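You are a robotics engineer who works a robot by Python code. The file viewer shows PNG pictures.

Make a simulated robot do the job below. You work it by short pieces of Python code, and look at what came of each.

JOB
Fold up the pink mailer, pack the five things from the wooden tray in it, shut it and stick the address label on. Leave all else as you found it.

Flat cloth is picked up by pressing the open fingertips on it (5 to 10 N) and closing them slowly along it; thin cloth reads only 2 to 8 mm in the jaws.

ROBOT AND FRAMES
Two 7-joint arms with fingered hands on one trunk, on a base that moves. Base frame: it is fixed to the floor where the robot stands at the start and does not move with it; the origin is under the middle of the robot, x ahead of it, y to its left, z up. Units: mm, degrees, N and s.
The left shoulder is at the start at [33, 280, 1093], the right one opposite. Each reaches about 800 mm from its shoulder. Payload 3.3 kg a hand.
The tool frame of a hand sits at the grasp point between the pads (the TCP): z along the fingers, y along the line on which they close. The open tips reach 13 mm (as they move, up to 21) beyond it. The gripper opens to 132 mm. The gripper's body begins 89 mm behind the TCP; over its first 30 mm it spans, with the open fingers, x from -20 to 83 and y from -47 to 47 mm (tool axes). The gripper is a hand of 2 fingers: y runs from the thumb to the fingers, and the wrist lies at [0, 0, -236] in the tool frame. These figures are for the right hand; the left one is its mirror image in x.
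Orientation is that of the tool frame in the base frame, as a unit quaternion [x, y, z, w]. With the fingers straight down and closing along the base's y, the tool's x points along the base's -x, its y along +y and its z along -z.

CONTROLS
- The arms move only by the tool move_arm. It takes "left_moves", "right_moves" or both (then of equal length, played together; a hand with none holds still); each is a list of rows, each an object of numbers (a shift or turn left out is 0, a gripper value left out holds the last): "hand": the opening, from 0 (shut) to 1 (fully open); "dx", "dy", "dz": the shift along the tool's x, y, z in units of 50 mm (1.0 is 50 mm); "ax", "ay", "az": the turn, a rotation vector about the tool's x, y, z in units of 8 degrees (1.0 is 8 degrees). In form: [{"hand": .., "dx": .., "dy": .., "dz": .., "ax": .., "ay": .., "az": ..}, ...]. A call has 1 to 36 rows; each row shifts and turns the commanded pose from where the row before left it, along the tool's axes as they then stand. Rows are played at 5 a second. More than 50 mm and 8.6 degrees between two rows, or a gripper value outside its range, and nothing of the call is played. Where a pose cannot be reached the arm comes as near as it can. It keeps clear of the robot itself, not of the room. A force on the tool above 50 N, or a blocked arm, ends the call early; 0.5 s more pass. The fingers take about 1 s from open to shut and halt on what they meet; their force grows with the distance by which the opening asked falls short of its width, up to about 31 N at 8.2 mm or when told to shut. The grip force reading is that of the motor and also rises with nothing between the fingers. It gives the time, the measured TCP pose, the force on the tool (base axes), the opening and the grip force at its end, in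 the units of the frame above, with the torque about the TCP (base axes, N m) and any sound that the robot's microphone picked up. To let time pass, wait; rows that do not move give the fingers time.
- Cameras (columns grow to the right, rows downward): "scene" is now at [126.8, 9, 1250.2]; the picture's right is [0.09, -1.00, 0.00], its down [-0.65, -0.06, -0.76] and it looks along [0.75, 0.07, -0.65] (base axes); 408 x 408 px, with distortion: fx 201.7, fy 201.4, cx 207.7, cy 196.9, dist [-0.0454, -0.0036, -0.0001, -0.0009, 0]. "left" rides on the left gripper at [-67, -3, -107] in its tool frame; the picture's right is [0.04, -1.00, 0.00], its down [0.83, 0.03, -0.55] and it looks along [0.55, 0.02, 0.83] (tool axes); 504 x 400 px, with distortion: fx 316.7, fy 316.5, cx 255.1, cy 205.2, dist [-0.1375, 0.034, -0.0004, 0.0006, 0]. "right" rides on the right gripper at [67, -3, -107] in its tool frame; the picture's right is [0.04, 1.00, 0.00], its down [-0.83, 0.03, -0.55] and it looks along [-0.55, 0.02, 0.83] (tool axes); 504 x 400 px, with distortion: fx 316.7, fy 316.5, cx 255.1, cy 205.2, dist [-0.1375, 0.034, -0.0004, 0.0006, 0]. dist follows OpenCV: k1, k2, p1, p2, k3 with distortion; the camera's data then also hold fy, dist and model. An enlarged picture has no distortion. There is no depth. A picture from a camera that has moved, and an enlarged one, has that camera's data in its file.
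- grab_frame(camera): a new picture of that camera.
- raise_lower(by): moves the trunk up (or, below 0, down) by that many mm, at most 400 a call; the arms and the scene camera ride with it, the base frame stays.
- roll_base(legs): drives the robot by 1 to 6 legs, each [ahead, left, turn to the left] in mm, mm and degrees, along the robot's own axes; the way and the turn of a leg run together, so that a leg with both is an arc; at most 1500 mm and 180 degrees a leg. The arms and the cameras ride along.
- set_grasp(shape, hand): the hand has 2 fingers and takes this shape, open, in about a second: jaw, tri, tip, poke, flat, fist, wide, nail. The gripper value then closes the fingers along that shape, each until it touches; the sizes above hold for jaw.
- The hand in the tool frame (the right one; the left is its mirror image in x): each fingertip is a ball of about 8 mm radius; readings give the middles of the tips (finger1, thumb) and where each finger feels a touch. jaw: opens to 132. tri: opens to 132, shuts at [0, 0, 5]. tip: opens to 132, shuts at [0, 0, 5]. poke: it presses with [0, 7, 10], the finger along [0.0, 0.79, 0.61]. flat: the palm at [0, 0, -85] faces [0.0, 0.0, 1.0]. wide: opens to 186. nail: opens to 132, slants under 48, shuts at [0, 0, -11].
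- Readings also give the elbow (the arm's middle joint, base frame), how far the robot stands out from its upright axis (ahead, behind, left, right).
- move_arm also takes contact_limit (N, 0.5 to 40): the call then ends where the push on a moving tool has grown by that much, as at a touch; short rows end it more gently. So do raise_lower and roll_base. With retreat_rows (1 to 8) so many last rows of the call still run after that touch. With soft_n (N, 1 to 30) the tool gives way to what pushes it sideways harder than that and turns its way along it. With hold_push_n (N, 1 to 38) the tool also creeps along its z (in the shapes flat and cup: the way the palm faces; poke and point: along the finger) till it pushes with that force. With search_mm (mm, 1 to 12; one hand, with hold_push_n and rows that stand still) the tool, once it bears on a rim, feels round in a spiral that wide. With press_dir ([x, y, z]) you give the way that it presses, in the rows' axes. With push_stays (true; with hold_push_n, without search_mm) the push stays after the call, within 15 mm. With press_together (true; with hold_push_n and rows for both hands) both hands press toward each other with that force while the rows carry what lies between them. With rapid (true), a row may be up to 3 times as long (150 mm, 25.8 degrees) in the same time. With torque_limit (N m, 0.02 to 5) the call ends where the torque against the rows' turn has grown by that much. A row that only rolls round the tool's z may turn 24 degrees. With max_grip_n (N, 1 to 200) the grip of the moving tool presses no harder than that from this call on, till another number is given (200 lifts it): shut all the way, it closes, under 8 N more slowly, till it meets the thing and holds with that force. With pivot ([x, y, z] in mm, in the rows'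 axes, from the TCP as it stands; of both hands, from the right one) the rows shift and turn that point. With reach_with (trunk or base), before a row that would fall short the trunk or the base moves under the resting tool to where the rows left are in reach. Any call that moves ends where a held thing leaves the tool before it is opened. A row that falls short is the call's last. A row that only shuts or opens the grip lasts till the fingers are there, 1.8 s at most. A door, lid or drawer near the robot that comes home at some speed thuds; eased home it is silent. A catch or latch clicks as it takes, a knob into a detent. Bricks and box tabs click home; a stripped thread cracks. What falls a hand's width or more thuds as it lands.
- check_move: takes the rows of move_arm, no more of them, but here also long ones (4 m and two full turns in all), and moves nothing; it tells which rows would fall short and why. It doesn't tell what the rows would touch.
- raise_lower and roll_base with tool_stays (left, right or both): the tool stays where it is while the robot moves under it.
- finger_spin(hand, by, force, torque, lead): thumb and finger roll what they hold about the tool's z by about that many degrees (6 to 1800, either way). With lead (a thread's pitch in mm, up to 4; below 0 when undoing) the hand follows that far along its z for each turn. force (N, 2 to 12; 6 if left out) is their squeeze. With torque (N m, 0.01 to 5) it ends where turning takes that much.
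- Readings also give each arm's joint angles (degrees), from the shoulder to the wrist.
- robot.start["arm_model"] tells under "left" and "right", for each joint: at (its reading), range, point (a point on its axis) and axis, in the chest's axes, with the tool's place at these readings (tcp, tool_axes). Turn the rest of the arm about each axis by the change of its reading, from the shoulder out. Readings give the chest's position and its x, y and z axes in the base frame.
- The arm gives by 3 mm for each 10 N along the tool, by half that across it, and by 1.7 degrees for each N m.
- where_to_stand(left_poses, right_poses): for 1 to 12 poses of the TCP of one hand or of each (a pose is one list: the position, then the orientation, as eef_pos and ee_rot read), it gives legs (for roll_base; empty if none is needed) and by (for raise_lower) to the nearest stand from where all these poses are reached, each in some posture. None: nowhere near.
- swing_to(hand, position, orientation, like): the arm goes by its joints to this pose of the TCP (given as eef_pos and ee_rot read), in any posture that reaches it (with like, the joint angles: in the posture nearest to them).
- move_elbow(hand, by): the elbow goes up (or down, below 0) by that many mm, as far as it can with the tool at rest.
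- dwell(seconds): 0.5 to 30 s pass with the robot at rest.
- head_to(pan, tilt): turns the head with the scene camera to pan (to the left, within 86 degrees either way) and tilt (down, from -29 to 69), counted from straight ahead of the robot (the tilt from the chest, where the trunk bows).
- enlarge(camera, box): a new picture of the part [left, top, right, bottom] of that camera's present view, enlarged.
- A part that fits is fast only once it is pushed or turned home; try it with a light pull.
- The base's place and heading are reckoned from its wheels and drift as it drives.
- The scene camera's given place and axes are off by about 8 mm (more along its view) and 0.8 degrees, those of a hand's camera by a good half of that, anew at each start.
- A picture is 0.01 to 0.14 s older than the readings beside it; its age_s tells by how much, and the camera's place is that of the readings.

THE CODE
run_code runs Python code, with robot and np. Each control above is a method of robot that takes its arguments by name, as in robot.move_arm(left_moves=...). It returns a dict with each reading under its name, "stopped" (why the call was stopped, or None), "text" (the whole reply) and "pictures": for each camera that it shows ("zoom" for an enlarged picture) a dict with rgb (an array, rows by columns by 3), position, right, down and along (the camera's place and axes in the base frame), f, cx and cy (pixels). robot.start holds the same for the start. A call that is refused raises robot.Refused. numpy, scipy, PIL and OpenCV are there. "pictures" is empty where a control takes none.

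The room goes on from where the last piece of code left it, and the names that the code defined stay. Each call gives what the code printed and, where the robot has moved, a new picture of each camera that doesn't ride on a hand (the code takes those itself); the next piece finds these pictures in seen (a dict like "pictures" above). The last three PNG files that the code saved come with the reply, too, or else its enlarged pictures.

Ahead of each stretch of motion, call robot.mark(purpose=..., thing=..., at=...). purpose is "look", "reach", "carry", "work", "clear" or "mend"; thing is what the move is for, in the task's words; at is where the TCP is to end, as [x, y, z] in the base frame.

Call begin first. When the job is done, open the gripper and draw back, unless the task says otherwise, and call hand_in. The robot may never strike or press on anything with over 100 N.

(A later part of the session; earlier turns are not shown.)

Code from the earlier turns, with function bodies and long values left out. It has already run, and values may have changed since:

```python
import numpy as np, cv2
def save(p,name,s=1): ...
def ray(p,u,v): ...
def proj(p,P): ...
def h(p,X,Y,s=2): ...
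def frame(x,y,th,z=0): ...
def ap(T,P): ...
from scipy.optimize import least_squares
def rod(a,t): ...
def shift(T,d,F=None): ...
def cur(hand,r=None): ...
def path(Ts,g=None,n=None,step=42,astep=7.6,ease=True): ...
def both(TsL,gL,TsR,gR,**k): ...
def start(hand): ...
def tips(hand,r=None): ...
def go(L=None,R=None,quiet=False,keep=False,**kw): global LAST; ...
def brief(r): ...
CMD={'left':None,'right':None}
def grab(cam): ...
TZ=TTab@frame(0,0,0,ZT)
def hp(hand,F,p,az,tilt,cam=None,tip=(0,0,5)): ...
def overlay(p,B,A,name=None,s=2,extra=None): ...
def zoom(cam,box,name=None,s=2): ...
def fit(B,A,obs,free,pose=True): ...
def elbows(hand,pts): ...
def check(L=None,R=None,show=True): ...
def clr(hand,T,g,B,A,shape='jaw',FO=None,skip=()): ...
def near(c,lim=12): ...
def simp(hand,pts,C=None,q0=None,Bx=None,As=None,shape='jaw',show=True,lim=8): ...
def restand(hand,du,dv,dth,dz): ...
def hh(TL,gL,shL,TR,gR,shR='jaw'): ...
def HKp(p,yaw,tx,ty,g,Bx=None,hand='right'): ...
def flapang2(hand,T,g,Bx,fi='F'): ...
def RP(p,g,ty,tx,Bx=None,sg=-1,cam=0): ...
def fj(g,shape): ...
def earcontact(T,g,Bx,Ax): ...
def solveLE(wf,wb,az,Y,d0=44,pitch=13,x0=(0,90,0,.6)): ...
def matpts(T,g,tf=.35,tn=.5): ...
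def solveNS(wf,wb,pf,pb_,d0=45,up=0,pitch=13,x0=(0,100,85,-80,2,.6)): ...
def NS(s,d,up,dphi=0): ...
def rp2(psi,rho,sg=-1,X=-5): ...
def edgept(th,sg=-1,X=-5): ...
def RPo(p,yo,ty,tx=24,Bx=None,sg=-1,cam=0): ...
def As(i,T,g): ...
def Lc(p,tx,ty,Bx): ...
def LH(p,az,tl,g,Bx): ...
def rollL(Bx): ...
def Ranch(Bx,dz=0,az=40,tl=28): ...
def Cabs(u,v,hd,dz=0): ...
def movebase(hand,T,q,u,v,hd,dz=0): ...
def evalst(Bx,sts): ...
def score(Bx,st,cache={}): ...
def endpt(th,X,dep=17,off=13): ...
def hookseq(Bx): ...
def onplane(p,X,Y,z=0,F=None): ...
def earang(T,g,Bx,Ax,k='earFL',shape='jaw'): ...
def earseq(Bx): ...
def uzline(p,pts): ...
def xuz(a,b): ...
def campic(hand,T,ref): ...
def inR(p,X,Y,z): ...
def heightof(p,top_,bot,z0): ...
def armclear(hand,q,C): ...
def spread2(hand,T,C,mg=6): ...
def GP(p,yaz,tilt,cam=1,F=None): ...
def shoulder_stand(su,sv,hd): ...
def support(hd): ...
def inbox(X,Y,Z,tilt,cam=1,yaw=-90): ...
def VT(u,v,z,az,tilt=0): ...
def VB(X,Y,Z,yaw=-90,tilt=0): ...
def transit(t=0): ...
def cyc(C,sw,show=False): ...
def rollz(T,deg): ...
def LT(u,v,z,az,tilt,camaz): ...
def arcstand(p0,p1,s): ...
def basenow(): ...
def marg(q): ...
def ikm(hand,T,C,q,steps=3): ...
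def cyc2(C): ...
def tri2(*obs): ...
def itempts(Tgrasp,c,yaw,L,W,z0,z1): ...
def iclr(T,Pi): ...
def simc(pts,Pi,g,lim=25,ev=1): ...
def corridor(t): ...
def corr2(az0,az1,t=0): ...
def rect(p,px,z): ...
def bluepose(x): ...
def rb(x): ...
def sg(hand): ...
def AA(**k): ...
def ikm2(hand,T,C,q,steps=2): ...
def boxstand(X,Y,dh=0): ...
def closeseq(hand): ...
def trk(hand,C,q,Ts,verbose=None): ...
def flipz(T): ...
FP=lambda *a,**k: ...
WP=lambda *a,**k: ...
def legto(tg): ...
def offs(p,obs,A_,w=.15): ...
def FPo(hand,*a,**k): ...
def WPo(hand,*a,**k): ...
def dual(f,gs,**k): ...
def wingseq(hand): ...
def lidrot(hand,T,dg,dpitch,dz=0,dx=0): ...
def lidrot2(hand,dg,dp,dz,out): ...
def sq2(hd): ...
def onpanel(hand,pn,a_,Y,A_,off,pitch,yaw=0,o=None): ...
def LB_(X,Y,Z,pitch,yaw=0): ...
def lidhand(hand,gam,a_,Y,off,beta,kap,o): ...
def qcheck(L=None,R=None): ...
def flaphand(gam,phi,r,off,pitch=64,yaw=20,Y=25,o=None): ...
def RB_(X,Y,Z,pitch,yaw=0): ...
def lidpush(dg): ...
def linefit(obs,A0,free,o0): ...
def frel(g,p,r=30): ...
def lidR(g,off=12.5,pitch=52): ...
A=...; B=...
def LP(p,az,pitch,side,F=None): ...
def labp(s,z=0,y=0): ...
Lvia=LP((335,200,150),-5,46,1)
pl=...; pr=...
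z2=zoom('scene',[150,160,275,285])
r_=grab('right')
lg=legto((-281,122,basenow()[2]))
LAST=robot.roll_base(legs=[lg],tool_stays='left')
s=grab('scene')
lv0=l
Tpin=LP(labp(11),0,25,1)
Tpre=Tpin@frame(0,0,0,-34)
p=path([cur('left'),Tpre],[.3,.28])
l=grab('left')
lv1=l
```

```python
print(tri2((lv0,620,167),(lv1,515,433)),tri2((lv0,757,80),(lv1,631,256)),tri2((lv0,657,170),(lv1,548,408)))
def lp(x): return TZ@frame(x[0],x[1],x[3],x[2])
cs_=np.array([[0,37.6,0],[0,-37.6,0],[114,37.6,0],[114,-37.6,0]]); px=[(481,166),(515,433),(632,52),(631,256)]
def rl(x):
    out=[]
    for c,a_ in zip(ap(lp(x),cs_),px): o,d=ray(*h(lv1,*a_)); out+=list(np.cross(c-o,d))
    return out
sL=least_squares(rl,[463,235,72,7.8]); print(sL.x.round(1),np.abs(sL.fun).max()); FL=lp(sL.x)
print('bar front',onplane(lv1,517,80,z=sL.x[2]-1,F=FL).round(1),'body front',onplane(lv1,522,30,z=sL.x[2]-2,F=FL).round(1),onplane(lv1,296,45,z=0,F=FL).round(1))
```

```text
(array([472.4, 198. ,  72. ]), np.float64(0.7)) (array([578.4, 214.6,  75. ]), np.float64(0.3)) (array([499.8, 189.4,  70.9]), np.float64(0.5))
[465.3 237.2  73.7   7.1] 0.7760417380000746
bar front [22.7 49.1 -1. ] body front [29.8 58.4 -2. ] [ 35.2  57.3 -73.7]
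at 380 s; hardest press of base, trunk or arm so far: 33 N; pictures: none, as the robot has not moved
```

```python
FL=TZ@frame(465.8,237,7.2,73.4)
def LPl(s,z,pitch,y=0): return LP((s,y,z),-7,pitch,1,FL)
Tpin=shift(LPl(10.5,0,19),[0,1.5,-.5])
p=path([start('left'),Tpin],[.28,.18],n=3)
if check(p):
    go(p,keep=True); print(ap(np.linalg.inv(FL),tips('left')).round(1))
    d=ap(np.linalg.inv(FL),tips('left')).mean(0); T1=shift(Tpin,[10.5-d[0],0,-d[2]],FL)
    go([(T1,0.)],keep=True,max_grip_n=20); print(ap(np.linalg.inv(FL),tips('left')).round(1),LAST['left_moment'])
l=grab('left'); save(l,'l.png',2); r_=zoom('right',[330,100,480,220],'r.png')
```

```text
OK
  L elbow end [103. 332. 360.] [  61.   19. -134.   37.    3.  -47.  -35.]
   left off target [ 0.88 -1.26  1.07] 0.3
t 381.7 stopped: None
  L pos [905.9 179.3 836.6] uvz [472.34 238.64 836.6 ] F [-0.6  0.7  0.2] w 24.1 gf 0.0 q [  61   21 -132   41    5  -48  -39] elb [ 105  335 1125]
  R pos [502.6 -56.6 905. ] uvz [100.79 -44.65 905.  ] F [-0.5  0.4 -1.3] w 0.0 gf 15.1 q [  13   -4  -67   98   59  -56 -102] elb [-299 -130  997]
   hardest press of base, trunk or arm so far: 33 N
[[  5.    1.5 -18.4]
 [ 18.2  -0.9  19.2]]
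   left off target [ 0.99 -1.06  0.99] 0.2
t 382.4 stopped: None
  L pos [904.9 179.5 836.1] uvz [471.32 238.72 836.1 ] F [-1.2 -0.3 -0.3] w 8.5 gf 0.2 q [  60   22 -129   41    7  -49  -44] elb [ 104  344 1123]
  R pos [502.6 -56.5 905. ] uvz [100.78 -44.55 905.  ] F [0.4 0.2 0.6] w 0.0 gf 15.0 q [  13   -4  -67   98   59  -56 -102] elb [-299 -130  997]
   hardest press of base, trunk or arm so far: 33 N
[[  6.7   1.7 -13. ]
 [ 14.3  -0.2  12.6]] [-0.01, 0.04, -0.02]
at 383 s; hardest press of base, trunk or arm so far: 33 N; pictures: scene, l.png, r.png
```

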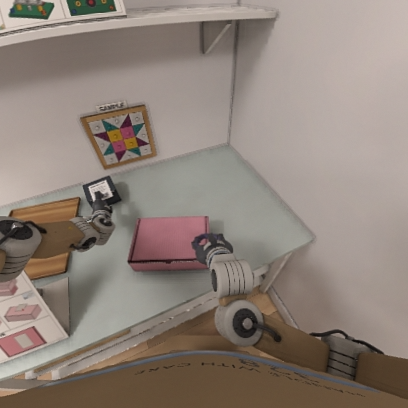

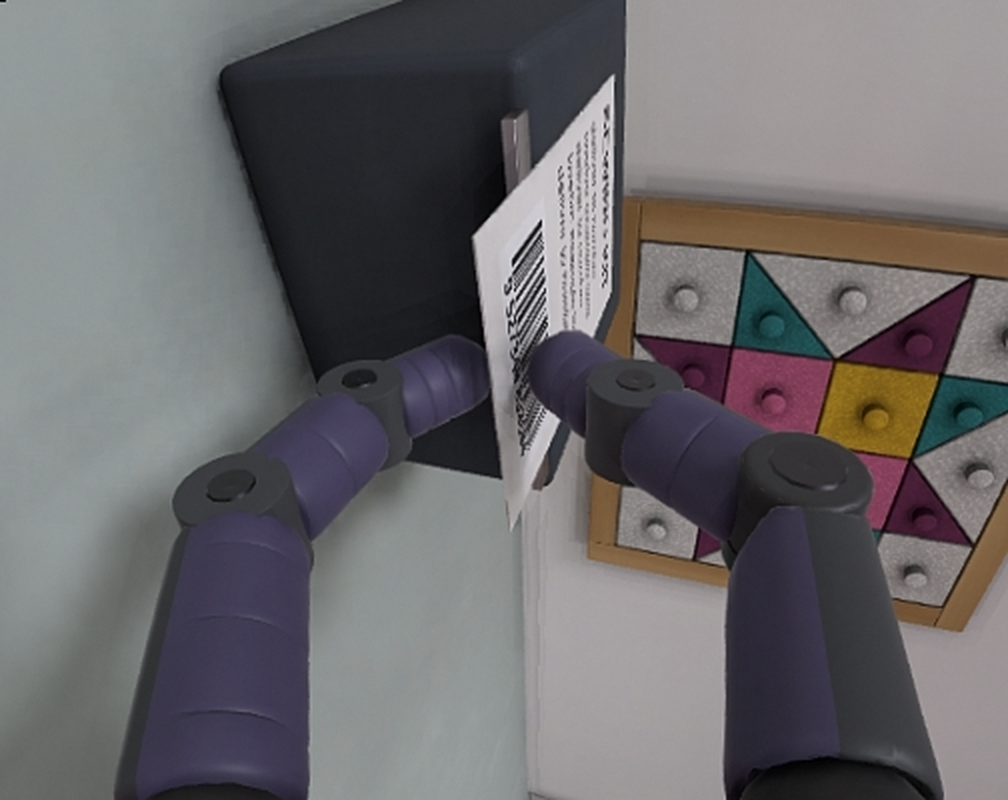

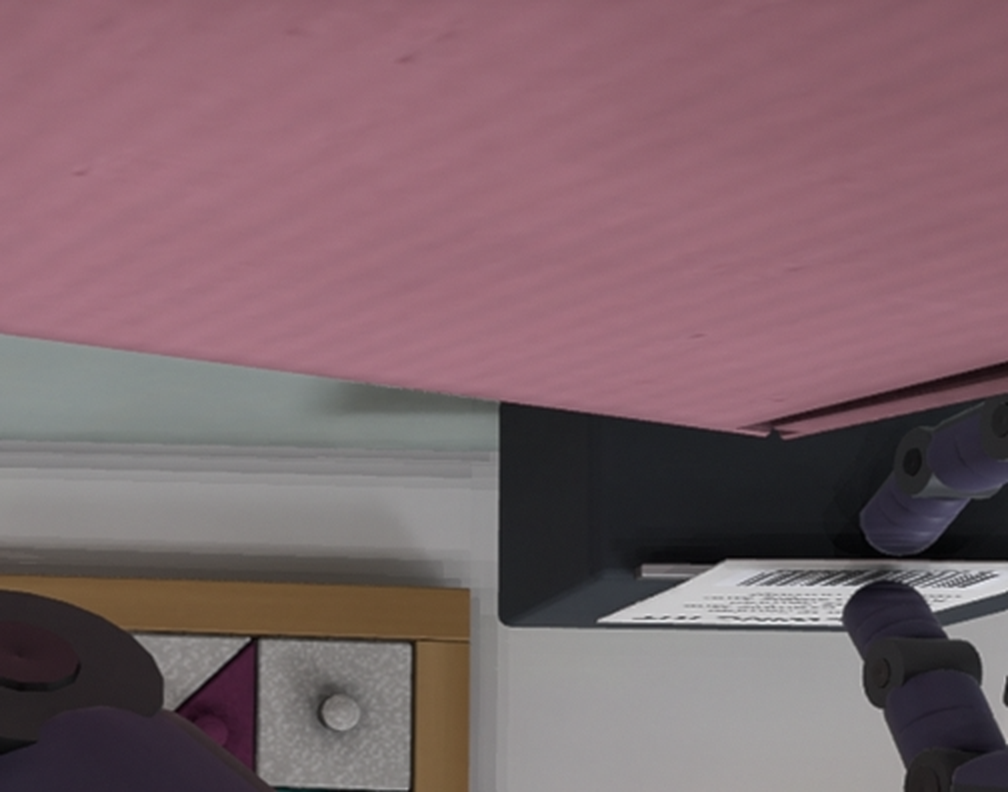

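```python
print(LAST['text'])
pl=grab('left'); save(pl,'l.png',2)
ps=grab('scene'); save(ps,'s.png',2)
c=proj(ps,ap(FL,[[30,0,0]]))[0]; print(c)
zoom('scene',[int(c[0]-40),int(c[1]-40),int(c[0]+40),int(c[1]+40)],'z.png')
```

```text
time: 382.4
left_eef_pos: [904.9, 179.5, 836.1]
left_ee_rot: [-0.541, 0.61, -0.433, 0.385]
left_contact_force: [-1.2, -0.3, -0.3]
left_moment: [-0.01, 0.04, -0.02]
left_width: 8.5
left_grasp_force: 0.2
left_shape: jaw
left_fingertips: [[-0.8, 13.6, 5.7], [0.1, -13.1, 4.6]]
left_joint angles: [60.1, 21.9, -128.6, 41.1, 7.3, -48.6, -43.8]
left_elbow: [553.6, 328.7, 1122.6]
right_eef_pos: [502.6, -56.5, 905.0]
right_ee_rot: [0.116, 0.891, -0.058, 0.435]
right_contact_force: [0.4, 0.2, 0.6]
right_moment: [0.0, 0.0, 0.0]
right_width: 0.0
right_grasp_force: 15.0
right_shape: jaw
right_fingertips: [[0.2, 6.5, 4.9], [-0.5, -4.0, 4.4]]
right_joint angles: [13.0, -4.1, -66.6, 98.5, 58.9, -56.0, -102.0]
right_elbow: [95.6, -92.3, 997.2]
left joints allow a turn about the tool's z of: [150.0, -360.0]
trunk travel left (down, up): [-559.0, 202.0]
robot x, y, heading: [142.6, 155.4, -33.1]
stands out: [650.0, 282.0, 462.0, 335.0]
chest position: [147.5, 153.9, 1278.3]
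chest axes: [[0.8406, -0.5415, -0.0123], [0.5415, 0.8407, -0.0015], [0.0111, -0.0054, 0.9999]]
head pan, tilt: [0.0, 48.0]
hardest press of base, trunk or arm so far: 33 N
[ 99.24 195.18]
at 383 s; hardest press of base, trunk or arm so far: 33 N; pictures: l.png, s.png, z.png
```

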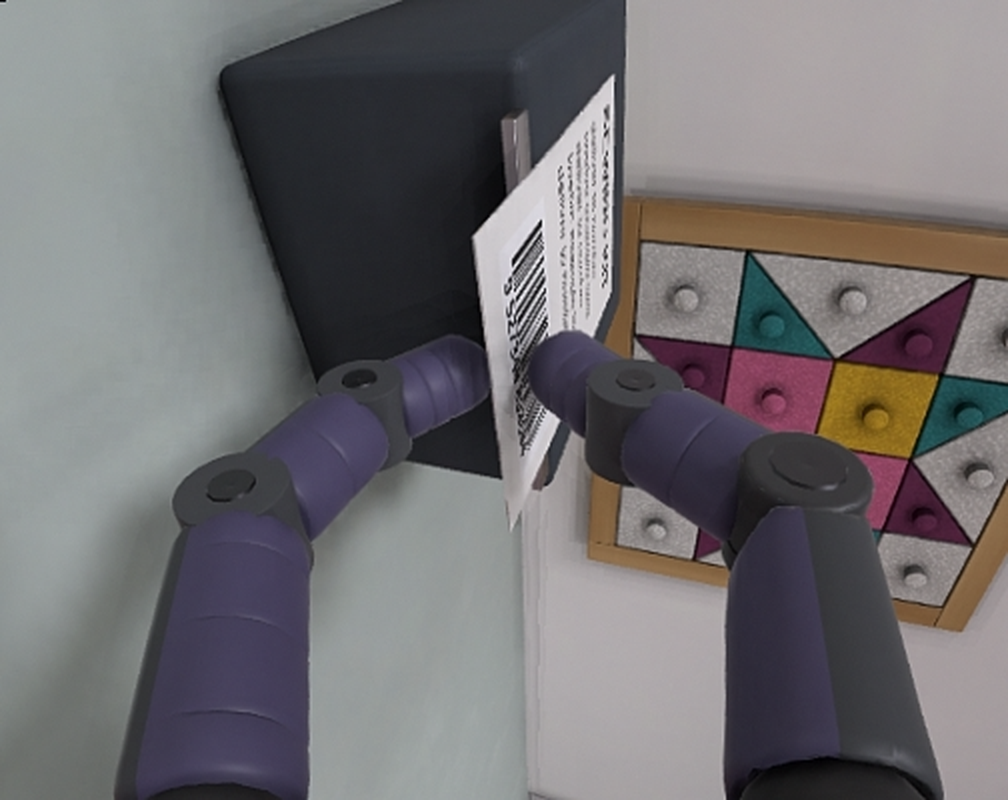

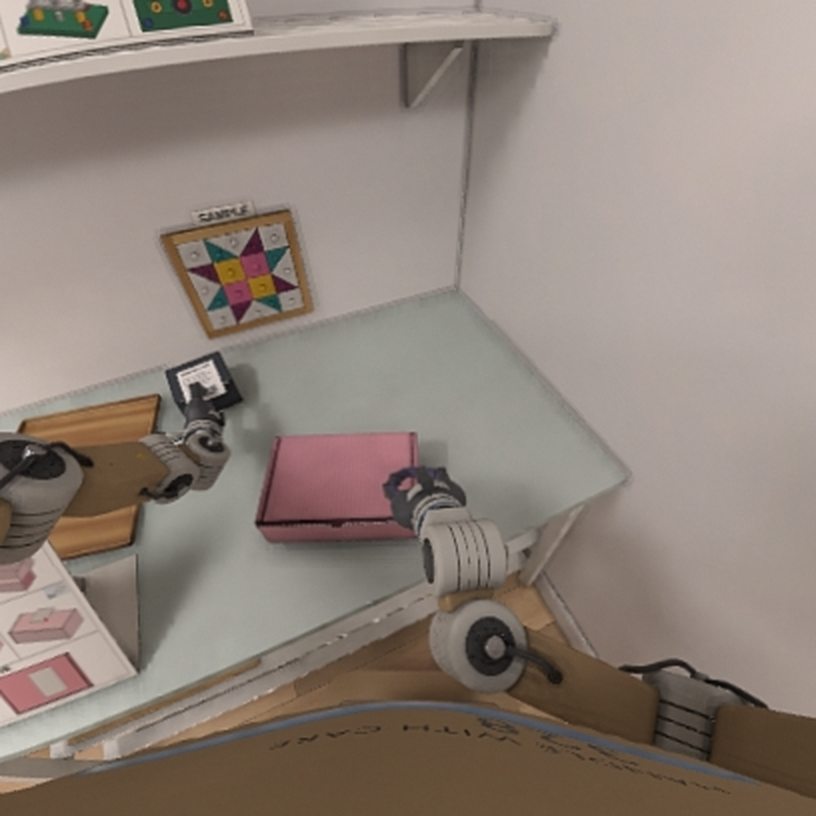

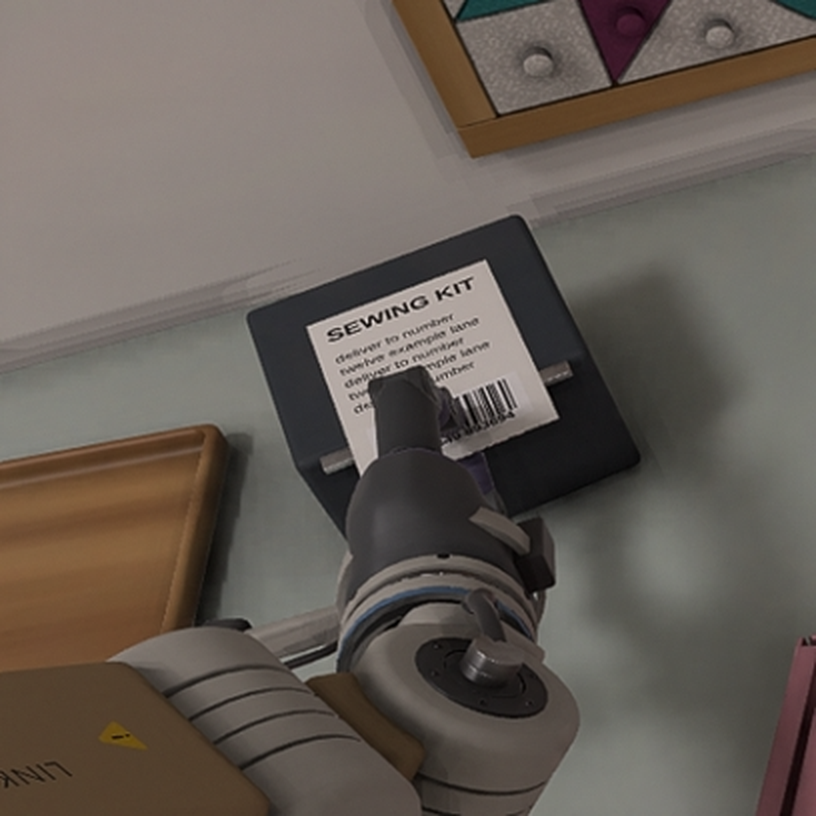

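```python
robot.mark(purpose='reach',thing='address label',at=list(T1[:3,3]))
r=go(L=[(T1,0.0)],keep=True,max_grip_n=20)
print(r['left_fingertips']); print(ap(np.linalg.inv(FL),tips('left')))
pl=grab('left'); save(pl,'l.png',2)
```

```text
left off target [ 1.29 -0.76  1.69] 0.2
t 383.2 stopped: None
  L pos [905.2 179.8 836.8] uvz [471.58 239.05 836.8 ] F [ 2.  -0.6  2.4] w 0.0 gf 20.3 q [  60   22 -129   41    8  -48  -44] elb [ 104  344 1123]
  R pos [502.8 -56.8 904.9] uvz [101.02 -44.82 904.9 ] F [-0.1  0.3  0.1] w 0.0 gf 15.4 q [  13   -4  -67   98   59  -56 -102] elb [-299 -130  997]
   left_mean force: [0.21, -0.2, 1.32] | left_touch: [[1.0, 1.7, 2.8], [-0.6, -1.1, 5.9]] | right_mean force: [0.18, -0.13, -0.31] | hardest press of base, trunk or arm so far: 33 N
[[-0.2, 5.6, 3.7], [0.2, -6.2, 4.6]]
[[ 7.67  1.3  -4.1 ]
 [12.3   0.35  6.75]]
at 383 s; hardest press of base, trunk or arm so far: 33 N; pictures: scene, l.png
```

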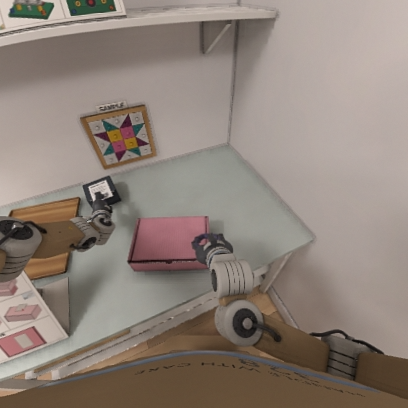

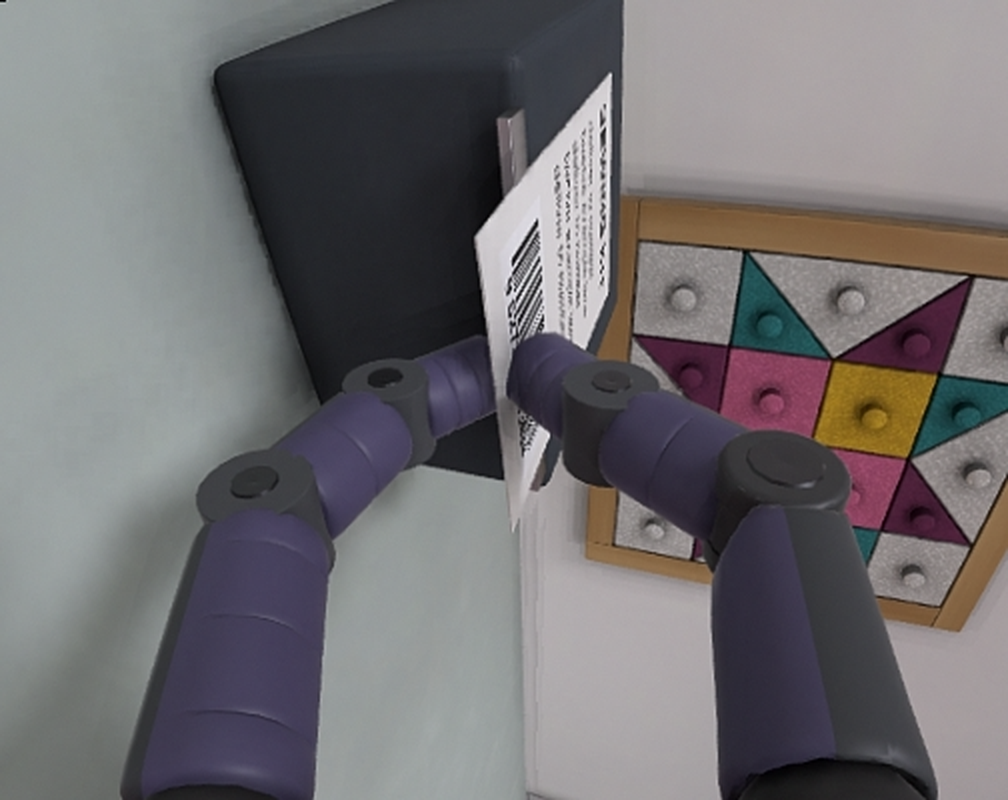

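```python
Ts=[T1,LPl(10.5+2,8,19),LPl(10.5+4.5,16,19)]
P=[(T,0.0) for T in Ts[1:]]
robot.mark(purpose='work',thing='address label',at=list(Ts[-1][:3,3]))
if check(L=P): r=go(L=P,keep=True,contact_limit=7)
print(ap(np.linalg.inv(FL),tips('left')))
pl=grab('left'); save(pl,'l.png',2)
z=zoom('scene',[59,155,139,235],'z.png')
```

```text
OK
  L elbow end [111. 347. 370.] [  62.   23. -128.   43.    7.  -48.  -44.]
   left off target [ 1.88 -2.28  0.77] 0.3
t 384.6 stopped: None
  L pos [911.4 176.8 852.8] uvz [478.1  236.83 852.8 ] F [ 0.8 -1.4  0.5] w 0.0 gf 20.2 q [  62   25 -125   46    9  -49  -49] elb [ 112  352 1134]
  R pos [502.7 -56.8 905. ] uvz [100.92 -44.84 905.  ] F [-0.7  0.1  0.5] w 0.0 gf 15.1 q [  13   -4  -66   98   59  -56 -102] elb [-300 -130 1000]
   left_touch: [[-0.1, 0.0, 4.6], [-0.4, -0.2, 3.6]] | hardest press of base, trunk or arm so far: 33 N
[[14.72 -1.62 12.23]
 [18.5  -2.69 22.74]]
at 385 s; hardest press of base, trunk or arm so far: 33 N; pictures: scene, l.png, z.png
```

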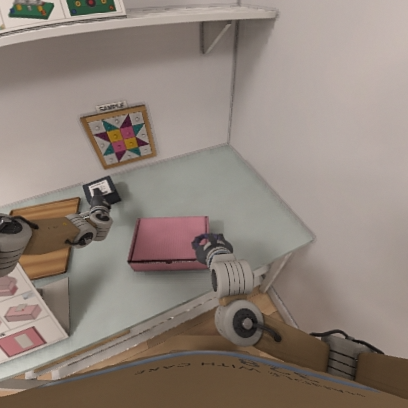

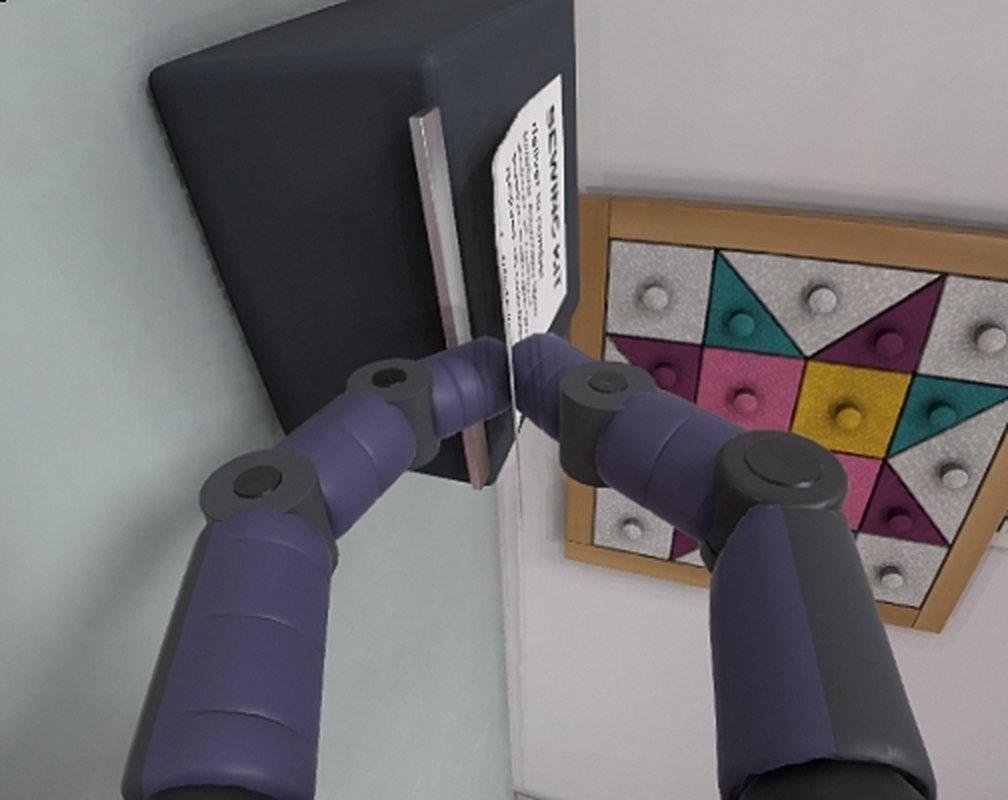

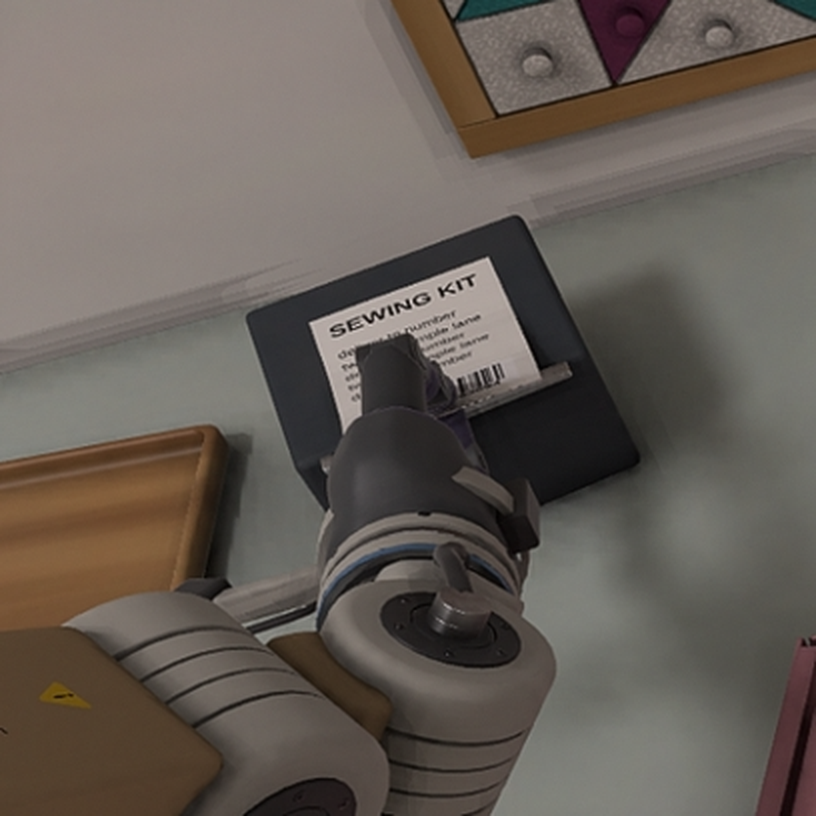

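```python
T2=CMD['left']
Ts=[T2,LPl(17,40,19),LPl(17,80,19)]
P=path(Ts,[0,0,0],step=14)
robot.mark(purpose='carry',thing='address label',at=list(Ts[-1][:3,3]))
if check(L=P): r=go(L=P,keep=True,contact_limit=7)
print(ap(np.linalg.inv(FL),tips('left')))
pl=grab('left'); save(pl,'l.png',2)
z=zoom('scene',[49,140,139,230],'z.png')
```

```text
OK
  L elbow end [135. 390. 420.] [  72.   34. -124.   65.    6.  -56.  -53.]
   left off target [ 0.38 -0.79  0.47] 0.1
t 387.6 stopped: None
  L pos [911.9 178.3 916.5] uvz [478.41 238.38 916.5 ] F [-0.7  0.7 -0.4] w 0.0 gf 20.4 q [  72   34 -124   66    6  -56  -54] elb [ 134  390 1185]
  R pos [502.6 -56.6 905. ] uvz [100.79 -44.65 905.  ] F [-0.1 -0.5 -0.2] w 0.0 gf 14.9 q [  13   -4  -66   98   59  -56 -102] elb [-300 -130 1000]
   left_touch: [[-0.4, -0.4, 4.1], [0.2, -0.4, 4.4]] | hardest press of base, trunk or arm so far: 33 N
[[15.24 -0.13 75.94]
 [18.99 -1.18 86.46]]
at 388 s; hardest press of base, trunk or arm so far: 33 N; pictures: scene, l.png, z.png
```

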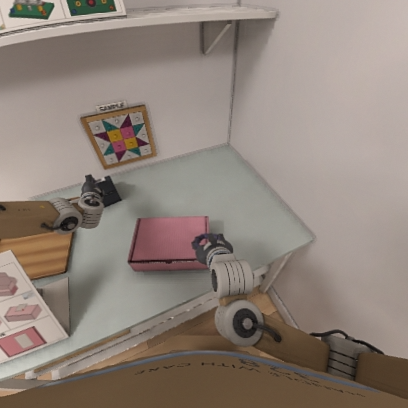

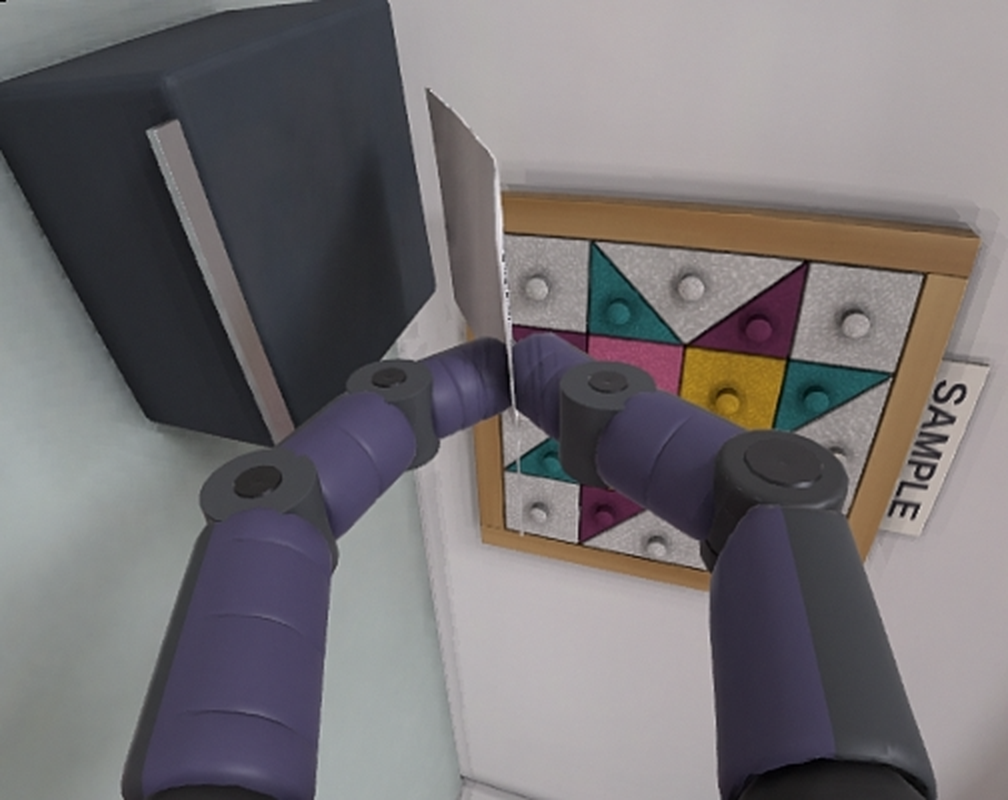

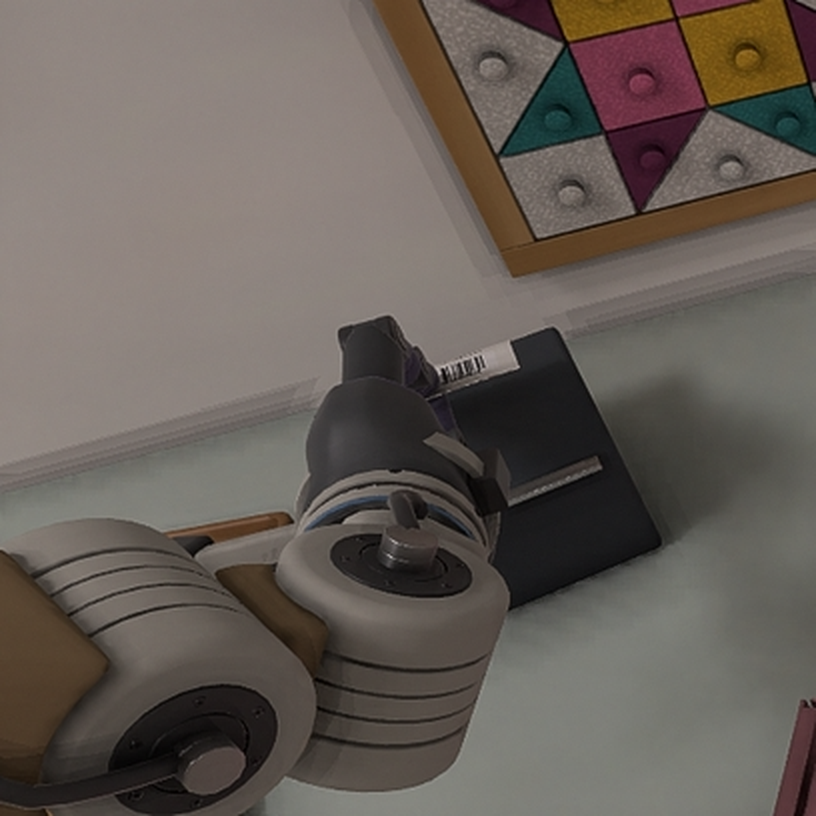

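```python
iFL=np.linalg.inv(FL)
def onY(p,X,Y,y):
    o,d=ray(*h(p,X,Y)); o=ap(iFL,o); d=iFL[:3,:3]@d; return o+d*(y-o[1])/d[1]
print('tips mid',ap(iFL,tips('left')).mean(0))
for X,Y,y in [(427,89,37.5),(460,118,37.5),(494,157,37.5),(501,240,37.5),(455,301,-37.5),(470,330,-37.5),(521,535,-37.5)]:
    print(X,Y,onY(pl,X,Y,y))
zl=zoom('left',[190,20,310,200],'zl.png')
zb=zoom('scene',[115,190,225,300],None); overlay(zb,B,A,'zb.png')
```

```text
tips mid [17.12 -0.65 81.2 ]
427 89 [102.47  37.5   28.47]
460 118 [71.33 37.5  52.3 ]
494 157 [42.9  37.5  71.84]
501 240 [ 5.29 37.5  86.8 ]
455 301 [103.87 -37.5   26.36]
470 330 [ 86.62 -37.5   39.27]
521 535 [  7.28 -37.5   83.8 ]
at 388 s; hardest press of base, trunk or arm so far: 33 N; pictures: zl.png, zb.png
```

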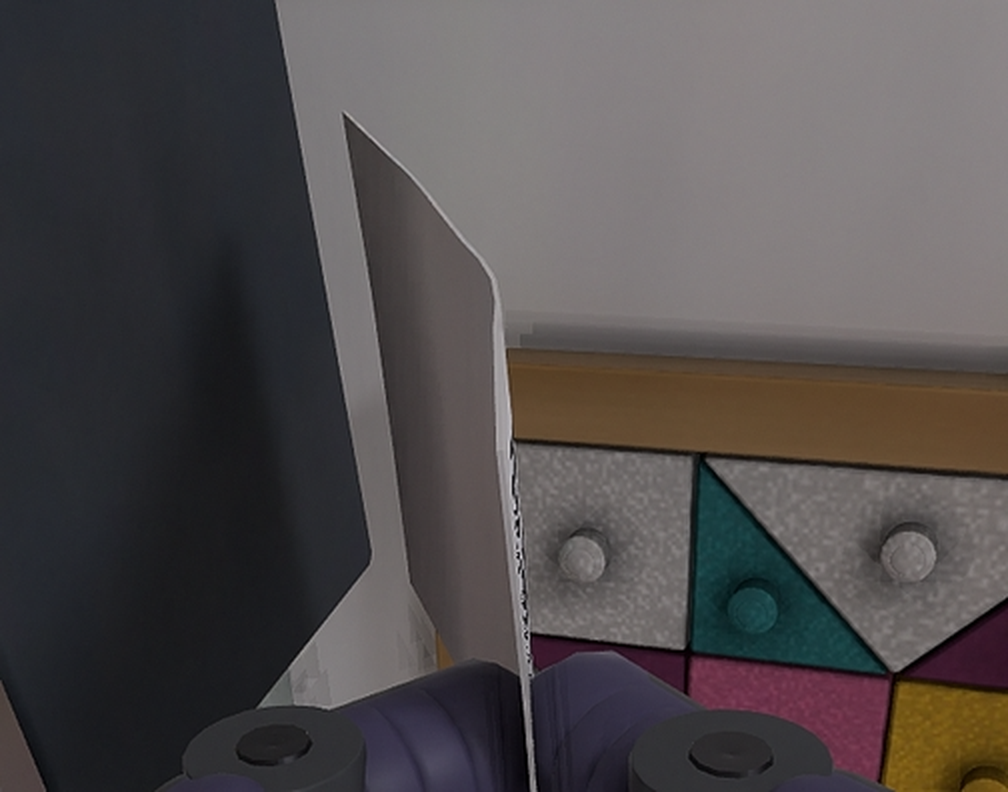

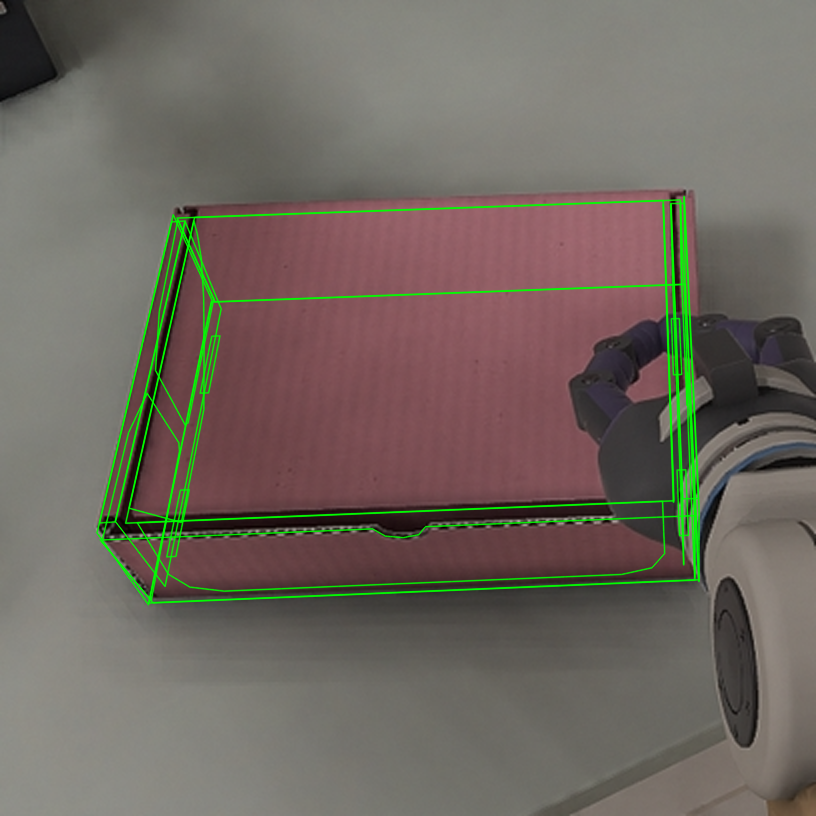

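```python
print(A)
obs=[(zb,102,537,'front',-156.4,124),(zb,153,598,'front',-80.2,125),(zb,133,516,'lid',311.5,114.8),(zb,197,209,'lid',155.4,114.8),(zb,669,193,'lid',155.4,-114.8)]
Bn,An=fit(B,A,obs,[])
print(np.linalg.inv(B)@Bn)
overlay(zb,Bn,An,'zb.png')
```

```text
{'front': np.float64(87.16247350944916), 'back': np.float64(90.09963438601451), 'lid': np.float64(90.16660675602286), 'flap': 88, 'wingL': 90, 'wingR': 90, 'earFL': 90, 'earFR': 90, 'earBL': 90, 'earBR': 90, 'sideL': 90, 'sideR': 90, 'sp1L': 87, 'sp1R': 87, 'sp2L': 93, 'sp2R': 93}
res mm [1.69 0.86 0.57 1.81 1.75]
box at u,v [184.27  42.27] angle -23.2
{}
[[ 1.   -0.    0.    2.97]
 [ 0.    1.    0.   -1.88]
 [ 0.    0.    1.    0.  ]
 [ 0.    0.    0.    1.  ]]
at 388 s; hardest press of base, trunk or arm so far: 33 N; pictures: zb.png
```

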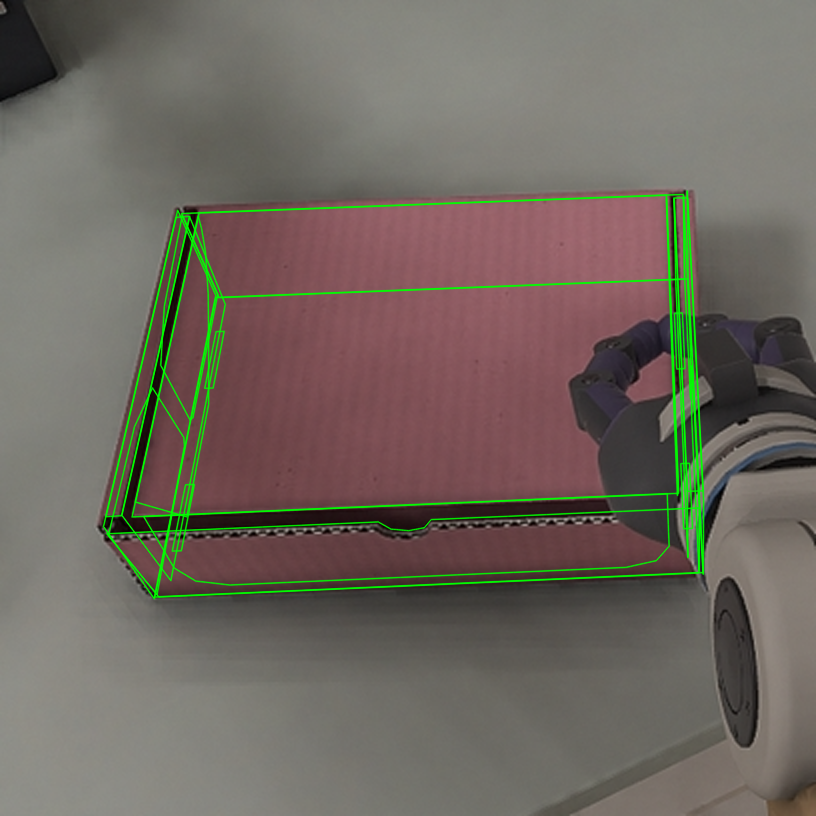

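```python
B,A=Bn,An; iB=np.linalg.inv(B)
Tc=cur('left')
# frame of the label's pinched part, in the tool frame
wy=FL[:3,:3]@np.array([-1.7,75,2.6]); nz=-Tc[:3,1]*np.sign(-Tc[2,1]); wy-=nz*(wy@nz); wy/=np.linalg.norm(wy); lx=np.cross(wy,nz)
Rlab=np.c_[lx,wy,nz]; Rrel=Rlab.T@Tc[:3,:3]; print(Rrel.round(3), np.degrees(np.arcsin(-lx[2])))
def LB(p,pitch,yaw=0):
    R=B[:3,:3]@rod(np.array([0,0,1.]),np.radians(yaw))@rod(np.array([0,1.,0]),np.radians(pitch))@Rrel
    T=np.eye(4); T[:3,:3]=R; T[:3,3]=ap(B,p)-R@np.array([0,0,4.5]); return T
Hov=LB((-22,-20,160),27); Tch=LB((-23,-20,142),28); Mid=LB((-35,-20,120),31); Lay=LB((-41,-20,99),35)
via=LP((330,170,172),-10,22,1)
PL=path([start('left'),via,Hov],[0,0,0],step=32)
print(len(PL)); check(L=PL)
check(L=PL+path([Hov,Tch,Mid,Lay],[0]*4))
for T in (Mid,Lay): print(near(clr('left',T,0,B,A),25))
for az,tl in [(45,42),(55,42),(60,35),(35,38)]:
    TR=hp('right',B,(38,-20,90),az,tl)
    print(az,tl,hh(Lay,0,'jaw',TR,0),hh(Hov,0,'jaw',TR,0),near(clr('right',TR,0,B,A),25)); check(R=path([start('right'),shift(TR,(0,0,25)),TR],[0,0,0]))
print('now',hh(Hov,0,'jaw',cur('right'),0),hh(Lay,0,'jaw',cur('right'),0), ap(iB,tips('right')))
print(min(hh(T,0,'jaw',cur('right'),0)[0] for T,_ in PL))
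```

```text
[[-0.15 -0.    0.99]
 [-0.99 -0.   -0.15]
 [-0.   -1.    0.  ]] 18.871191187360406
14
OK
  L elbow end [128. 268. 456.] [  83.    9. -142.  115.    5.  -90.  -42.]
OK
  L elbow end [122. 282. 418.] [  75.   11. -139.  109.    4.  -83.  -45.]
front:24(Fmid)
lid:6(Ftip) front:7(Fmid) flap:9(Fmid)
45 42 (11, 'Tdist', 'Fprox') (-4, 'Ftip', 'Fprox') lid:4(Ttip)
OK
  R elbow min v -127.0 end [-202. -101.  291.] [ 28. -20. -27.  58. -11. -50. -94.]
55 42 (11, 'Tdist', 'Fprox') (4, 'Ftip', 'Fprox') lid:4(Ttip)
OK
  R elbow min v -130.0 end [-187. -114.  303.] [ 33. -20. -19.  51. -24. -49. -99.]
60 35 (16, 'Tdist', 'Fprox') (3, 'Ftip', 'Fprox') lid:4(Ttip)
OK
  R elbow min v -130.0 end [-157. -117.  334.] [  42.  -22.  -17.   40.  -26.  -53. -101.]
35 38 (9, 'Tprox', 'palm') (-13, 'Ftip', 'Fprox') lid:4(Ttip)
OK
  R elbow min v -121.0 end [-195.  -89.  300.] [ 30. -22. -35.  56.   3. -54. -89.]
now (54, 'Fprox', 'Fprox') (54, 'Tprox', 'Fprox') [[ -40.55 -105.55  140.81]
 [ -37.74 -115.66  141.69]]
54
at 388 s; hardest press of base, trunk or arm so far: 33 N; pictures: scene
```

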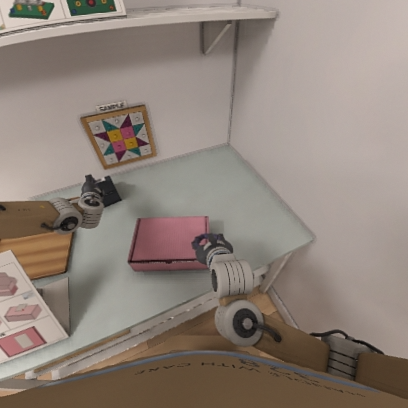

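```python
print([j['range'] for j in robot.start['arm_model']['left']['joints']] if 'joints' in robot.start['arm_model']['left'] else robot.start['arm_model']['left'])
for p,pit in [((-22,-20,160),27),((-18,-20,166),31),((-14,-20,170),35),((-15,-20,165),33),((-15,-35,165),33)]:
    H=LB(p,pit); PL=path([start('left'),LP((330,170,176),-10,26,1),H],[0,0,0],step=32)
    e,q=elbows('left',PL); print(p,pit,q.round())
```

```text
{'at': [140.18, 22.53, -106.17, 103.36, -83.67, 41.91, -103.01], 'range': [[-66.0, 170.0], [-23.0, 147.0], [-147.0, 147.0], [2.0, 144.0], [-84.0, 84.0], [-115.0, 115.0], [-172.0, 172.0]], 'point': [[15.9, 213.4, 0.9], [15.9, 279.5, 0.9], [67.3, 312.9, 63.1], [200.1, 365.8, 211.2], [278.9, 182.1, 219.2], [328.5, 192.8, 169.9], [332.3, 192.9, 115.0]], 'axis': [[0.0, -1.0, -0.0007], [-0.7704, -0.0005, 0.6376], [-0.5889, -0.3827, -0.7119], [0.6719, 0.2578, -0.6944], [-0.6768, -0.1673, -0.7169], [-0.2251, 0.9742, -0.0149], [-0.0696, -0.0009, 0.9976]], 'slides': [False, False, False, False, False, False, False], 'tcp': [344.9, 193.0, -65.9], 'tool_axes': [[-0.9976, -0.0005, -0.0696], [-0.0005, 1.0, 0.0008], [0.0696, 0.0009, -0.9976]]}
(-22, -20, 160) 27 [  84.    8. -146.  115.   14.  -90.  -48.]
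(-18, -20, 166) 31 [  80.   17. -135.  117.   12.  -86.  -58.]
(-14, -20, 170) 35 [  70.   26. -117.  118.    6.  -82.  -70.]
(-15, -20, 165) 33 [  76.   21. -127.  116.    9.  -84.  -63.]
(-15, -35, 165) 33 [  73.   20. -123.  115.    9.  -84.  -66.]
at 388 s; hardest press of base, trunk or arm so far: 33 N; pictures: none, as the robot has not moved
```

```python
Hov=LB((-13,-20,168),34)
Rr0=hp('right',B,(42,-92,122),55,38)
PL,PR=both([start('left'),LP((330,170,178),-12,27,1),Hov],[0,0,0],[start('right'),Rr0],[0,0],step=30)
print(len(PL),min(hh(a[0],0,'jaw',b[0],0)[0] for a,b in zip(PL,PR)))
robot.mark(purpose='carry',thing='address label',at=list(Hov[:3,3]))
if check(L=PL,R=PR): r=go(L=PL,R=PR,keep=True)
pl=grab('left'); overlay(pl,B,A,'l.png')
pr=grab('right'); overlay(pr,B,A,'r.png')
zb=zoom('scene',[115,190,225,300],'zb.png')
print(ap(iB,tips('left')).mean(0),ap(iB,tips('right')).mean(0))
```

```text
14 56
OK
  R elbow min v -141.0 end [-200. -115.  292.] [  29.  -20.   -4.   67.  -33.  -69. -104.]
  L elbow end [134. 339. 420.] [  73.   24. -122.  117.    8.  -83.  -68.]
   left off target [-0.5  -1.09  0.61] 0.3
   right off target [-0.83 -0.67 -1.34] 0.3
t 392.1 stopped: None
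  L pos [571.4  10.1 932.1] uvz [160.95  29.94 932.1 ] F [-0.5 -0.4  0.2] w 0.0 gf 19.8 q [  74   23 -123  118    7  -84  -65] elb [ 134  335 1187]
  R pos [582.4 -83.1 885.6] uvz [183.23 -61.23 885.6 ] F [0.1 0.3 0.2] w 0.0 gf 14.5 q [ 35 -10 -18  65 -50 -58 -74] elb [-196 -169 1058]
   left_touch: [[-0.3, 0.4, 3.7], [0.0, 0.0, 3.9]] | hardest press of base, trunk or arm so far: 33 N
[-12.52 -21.1  169.12] [ 40.56 -92.36 121.03]
at 392 s; hardest press of base, trunk or arm so far: 33 N; pictures: scene, l.png, r.png, zb.png
```

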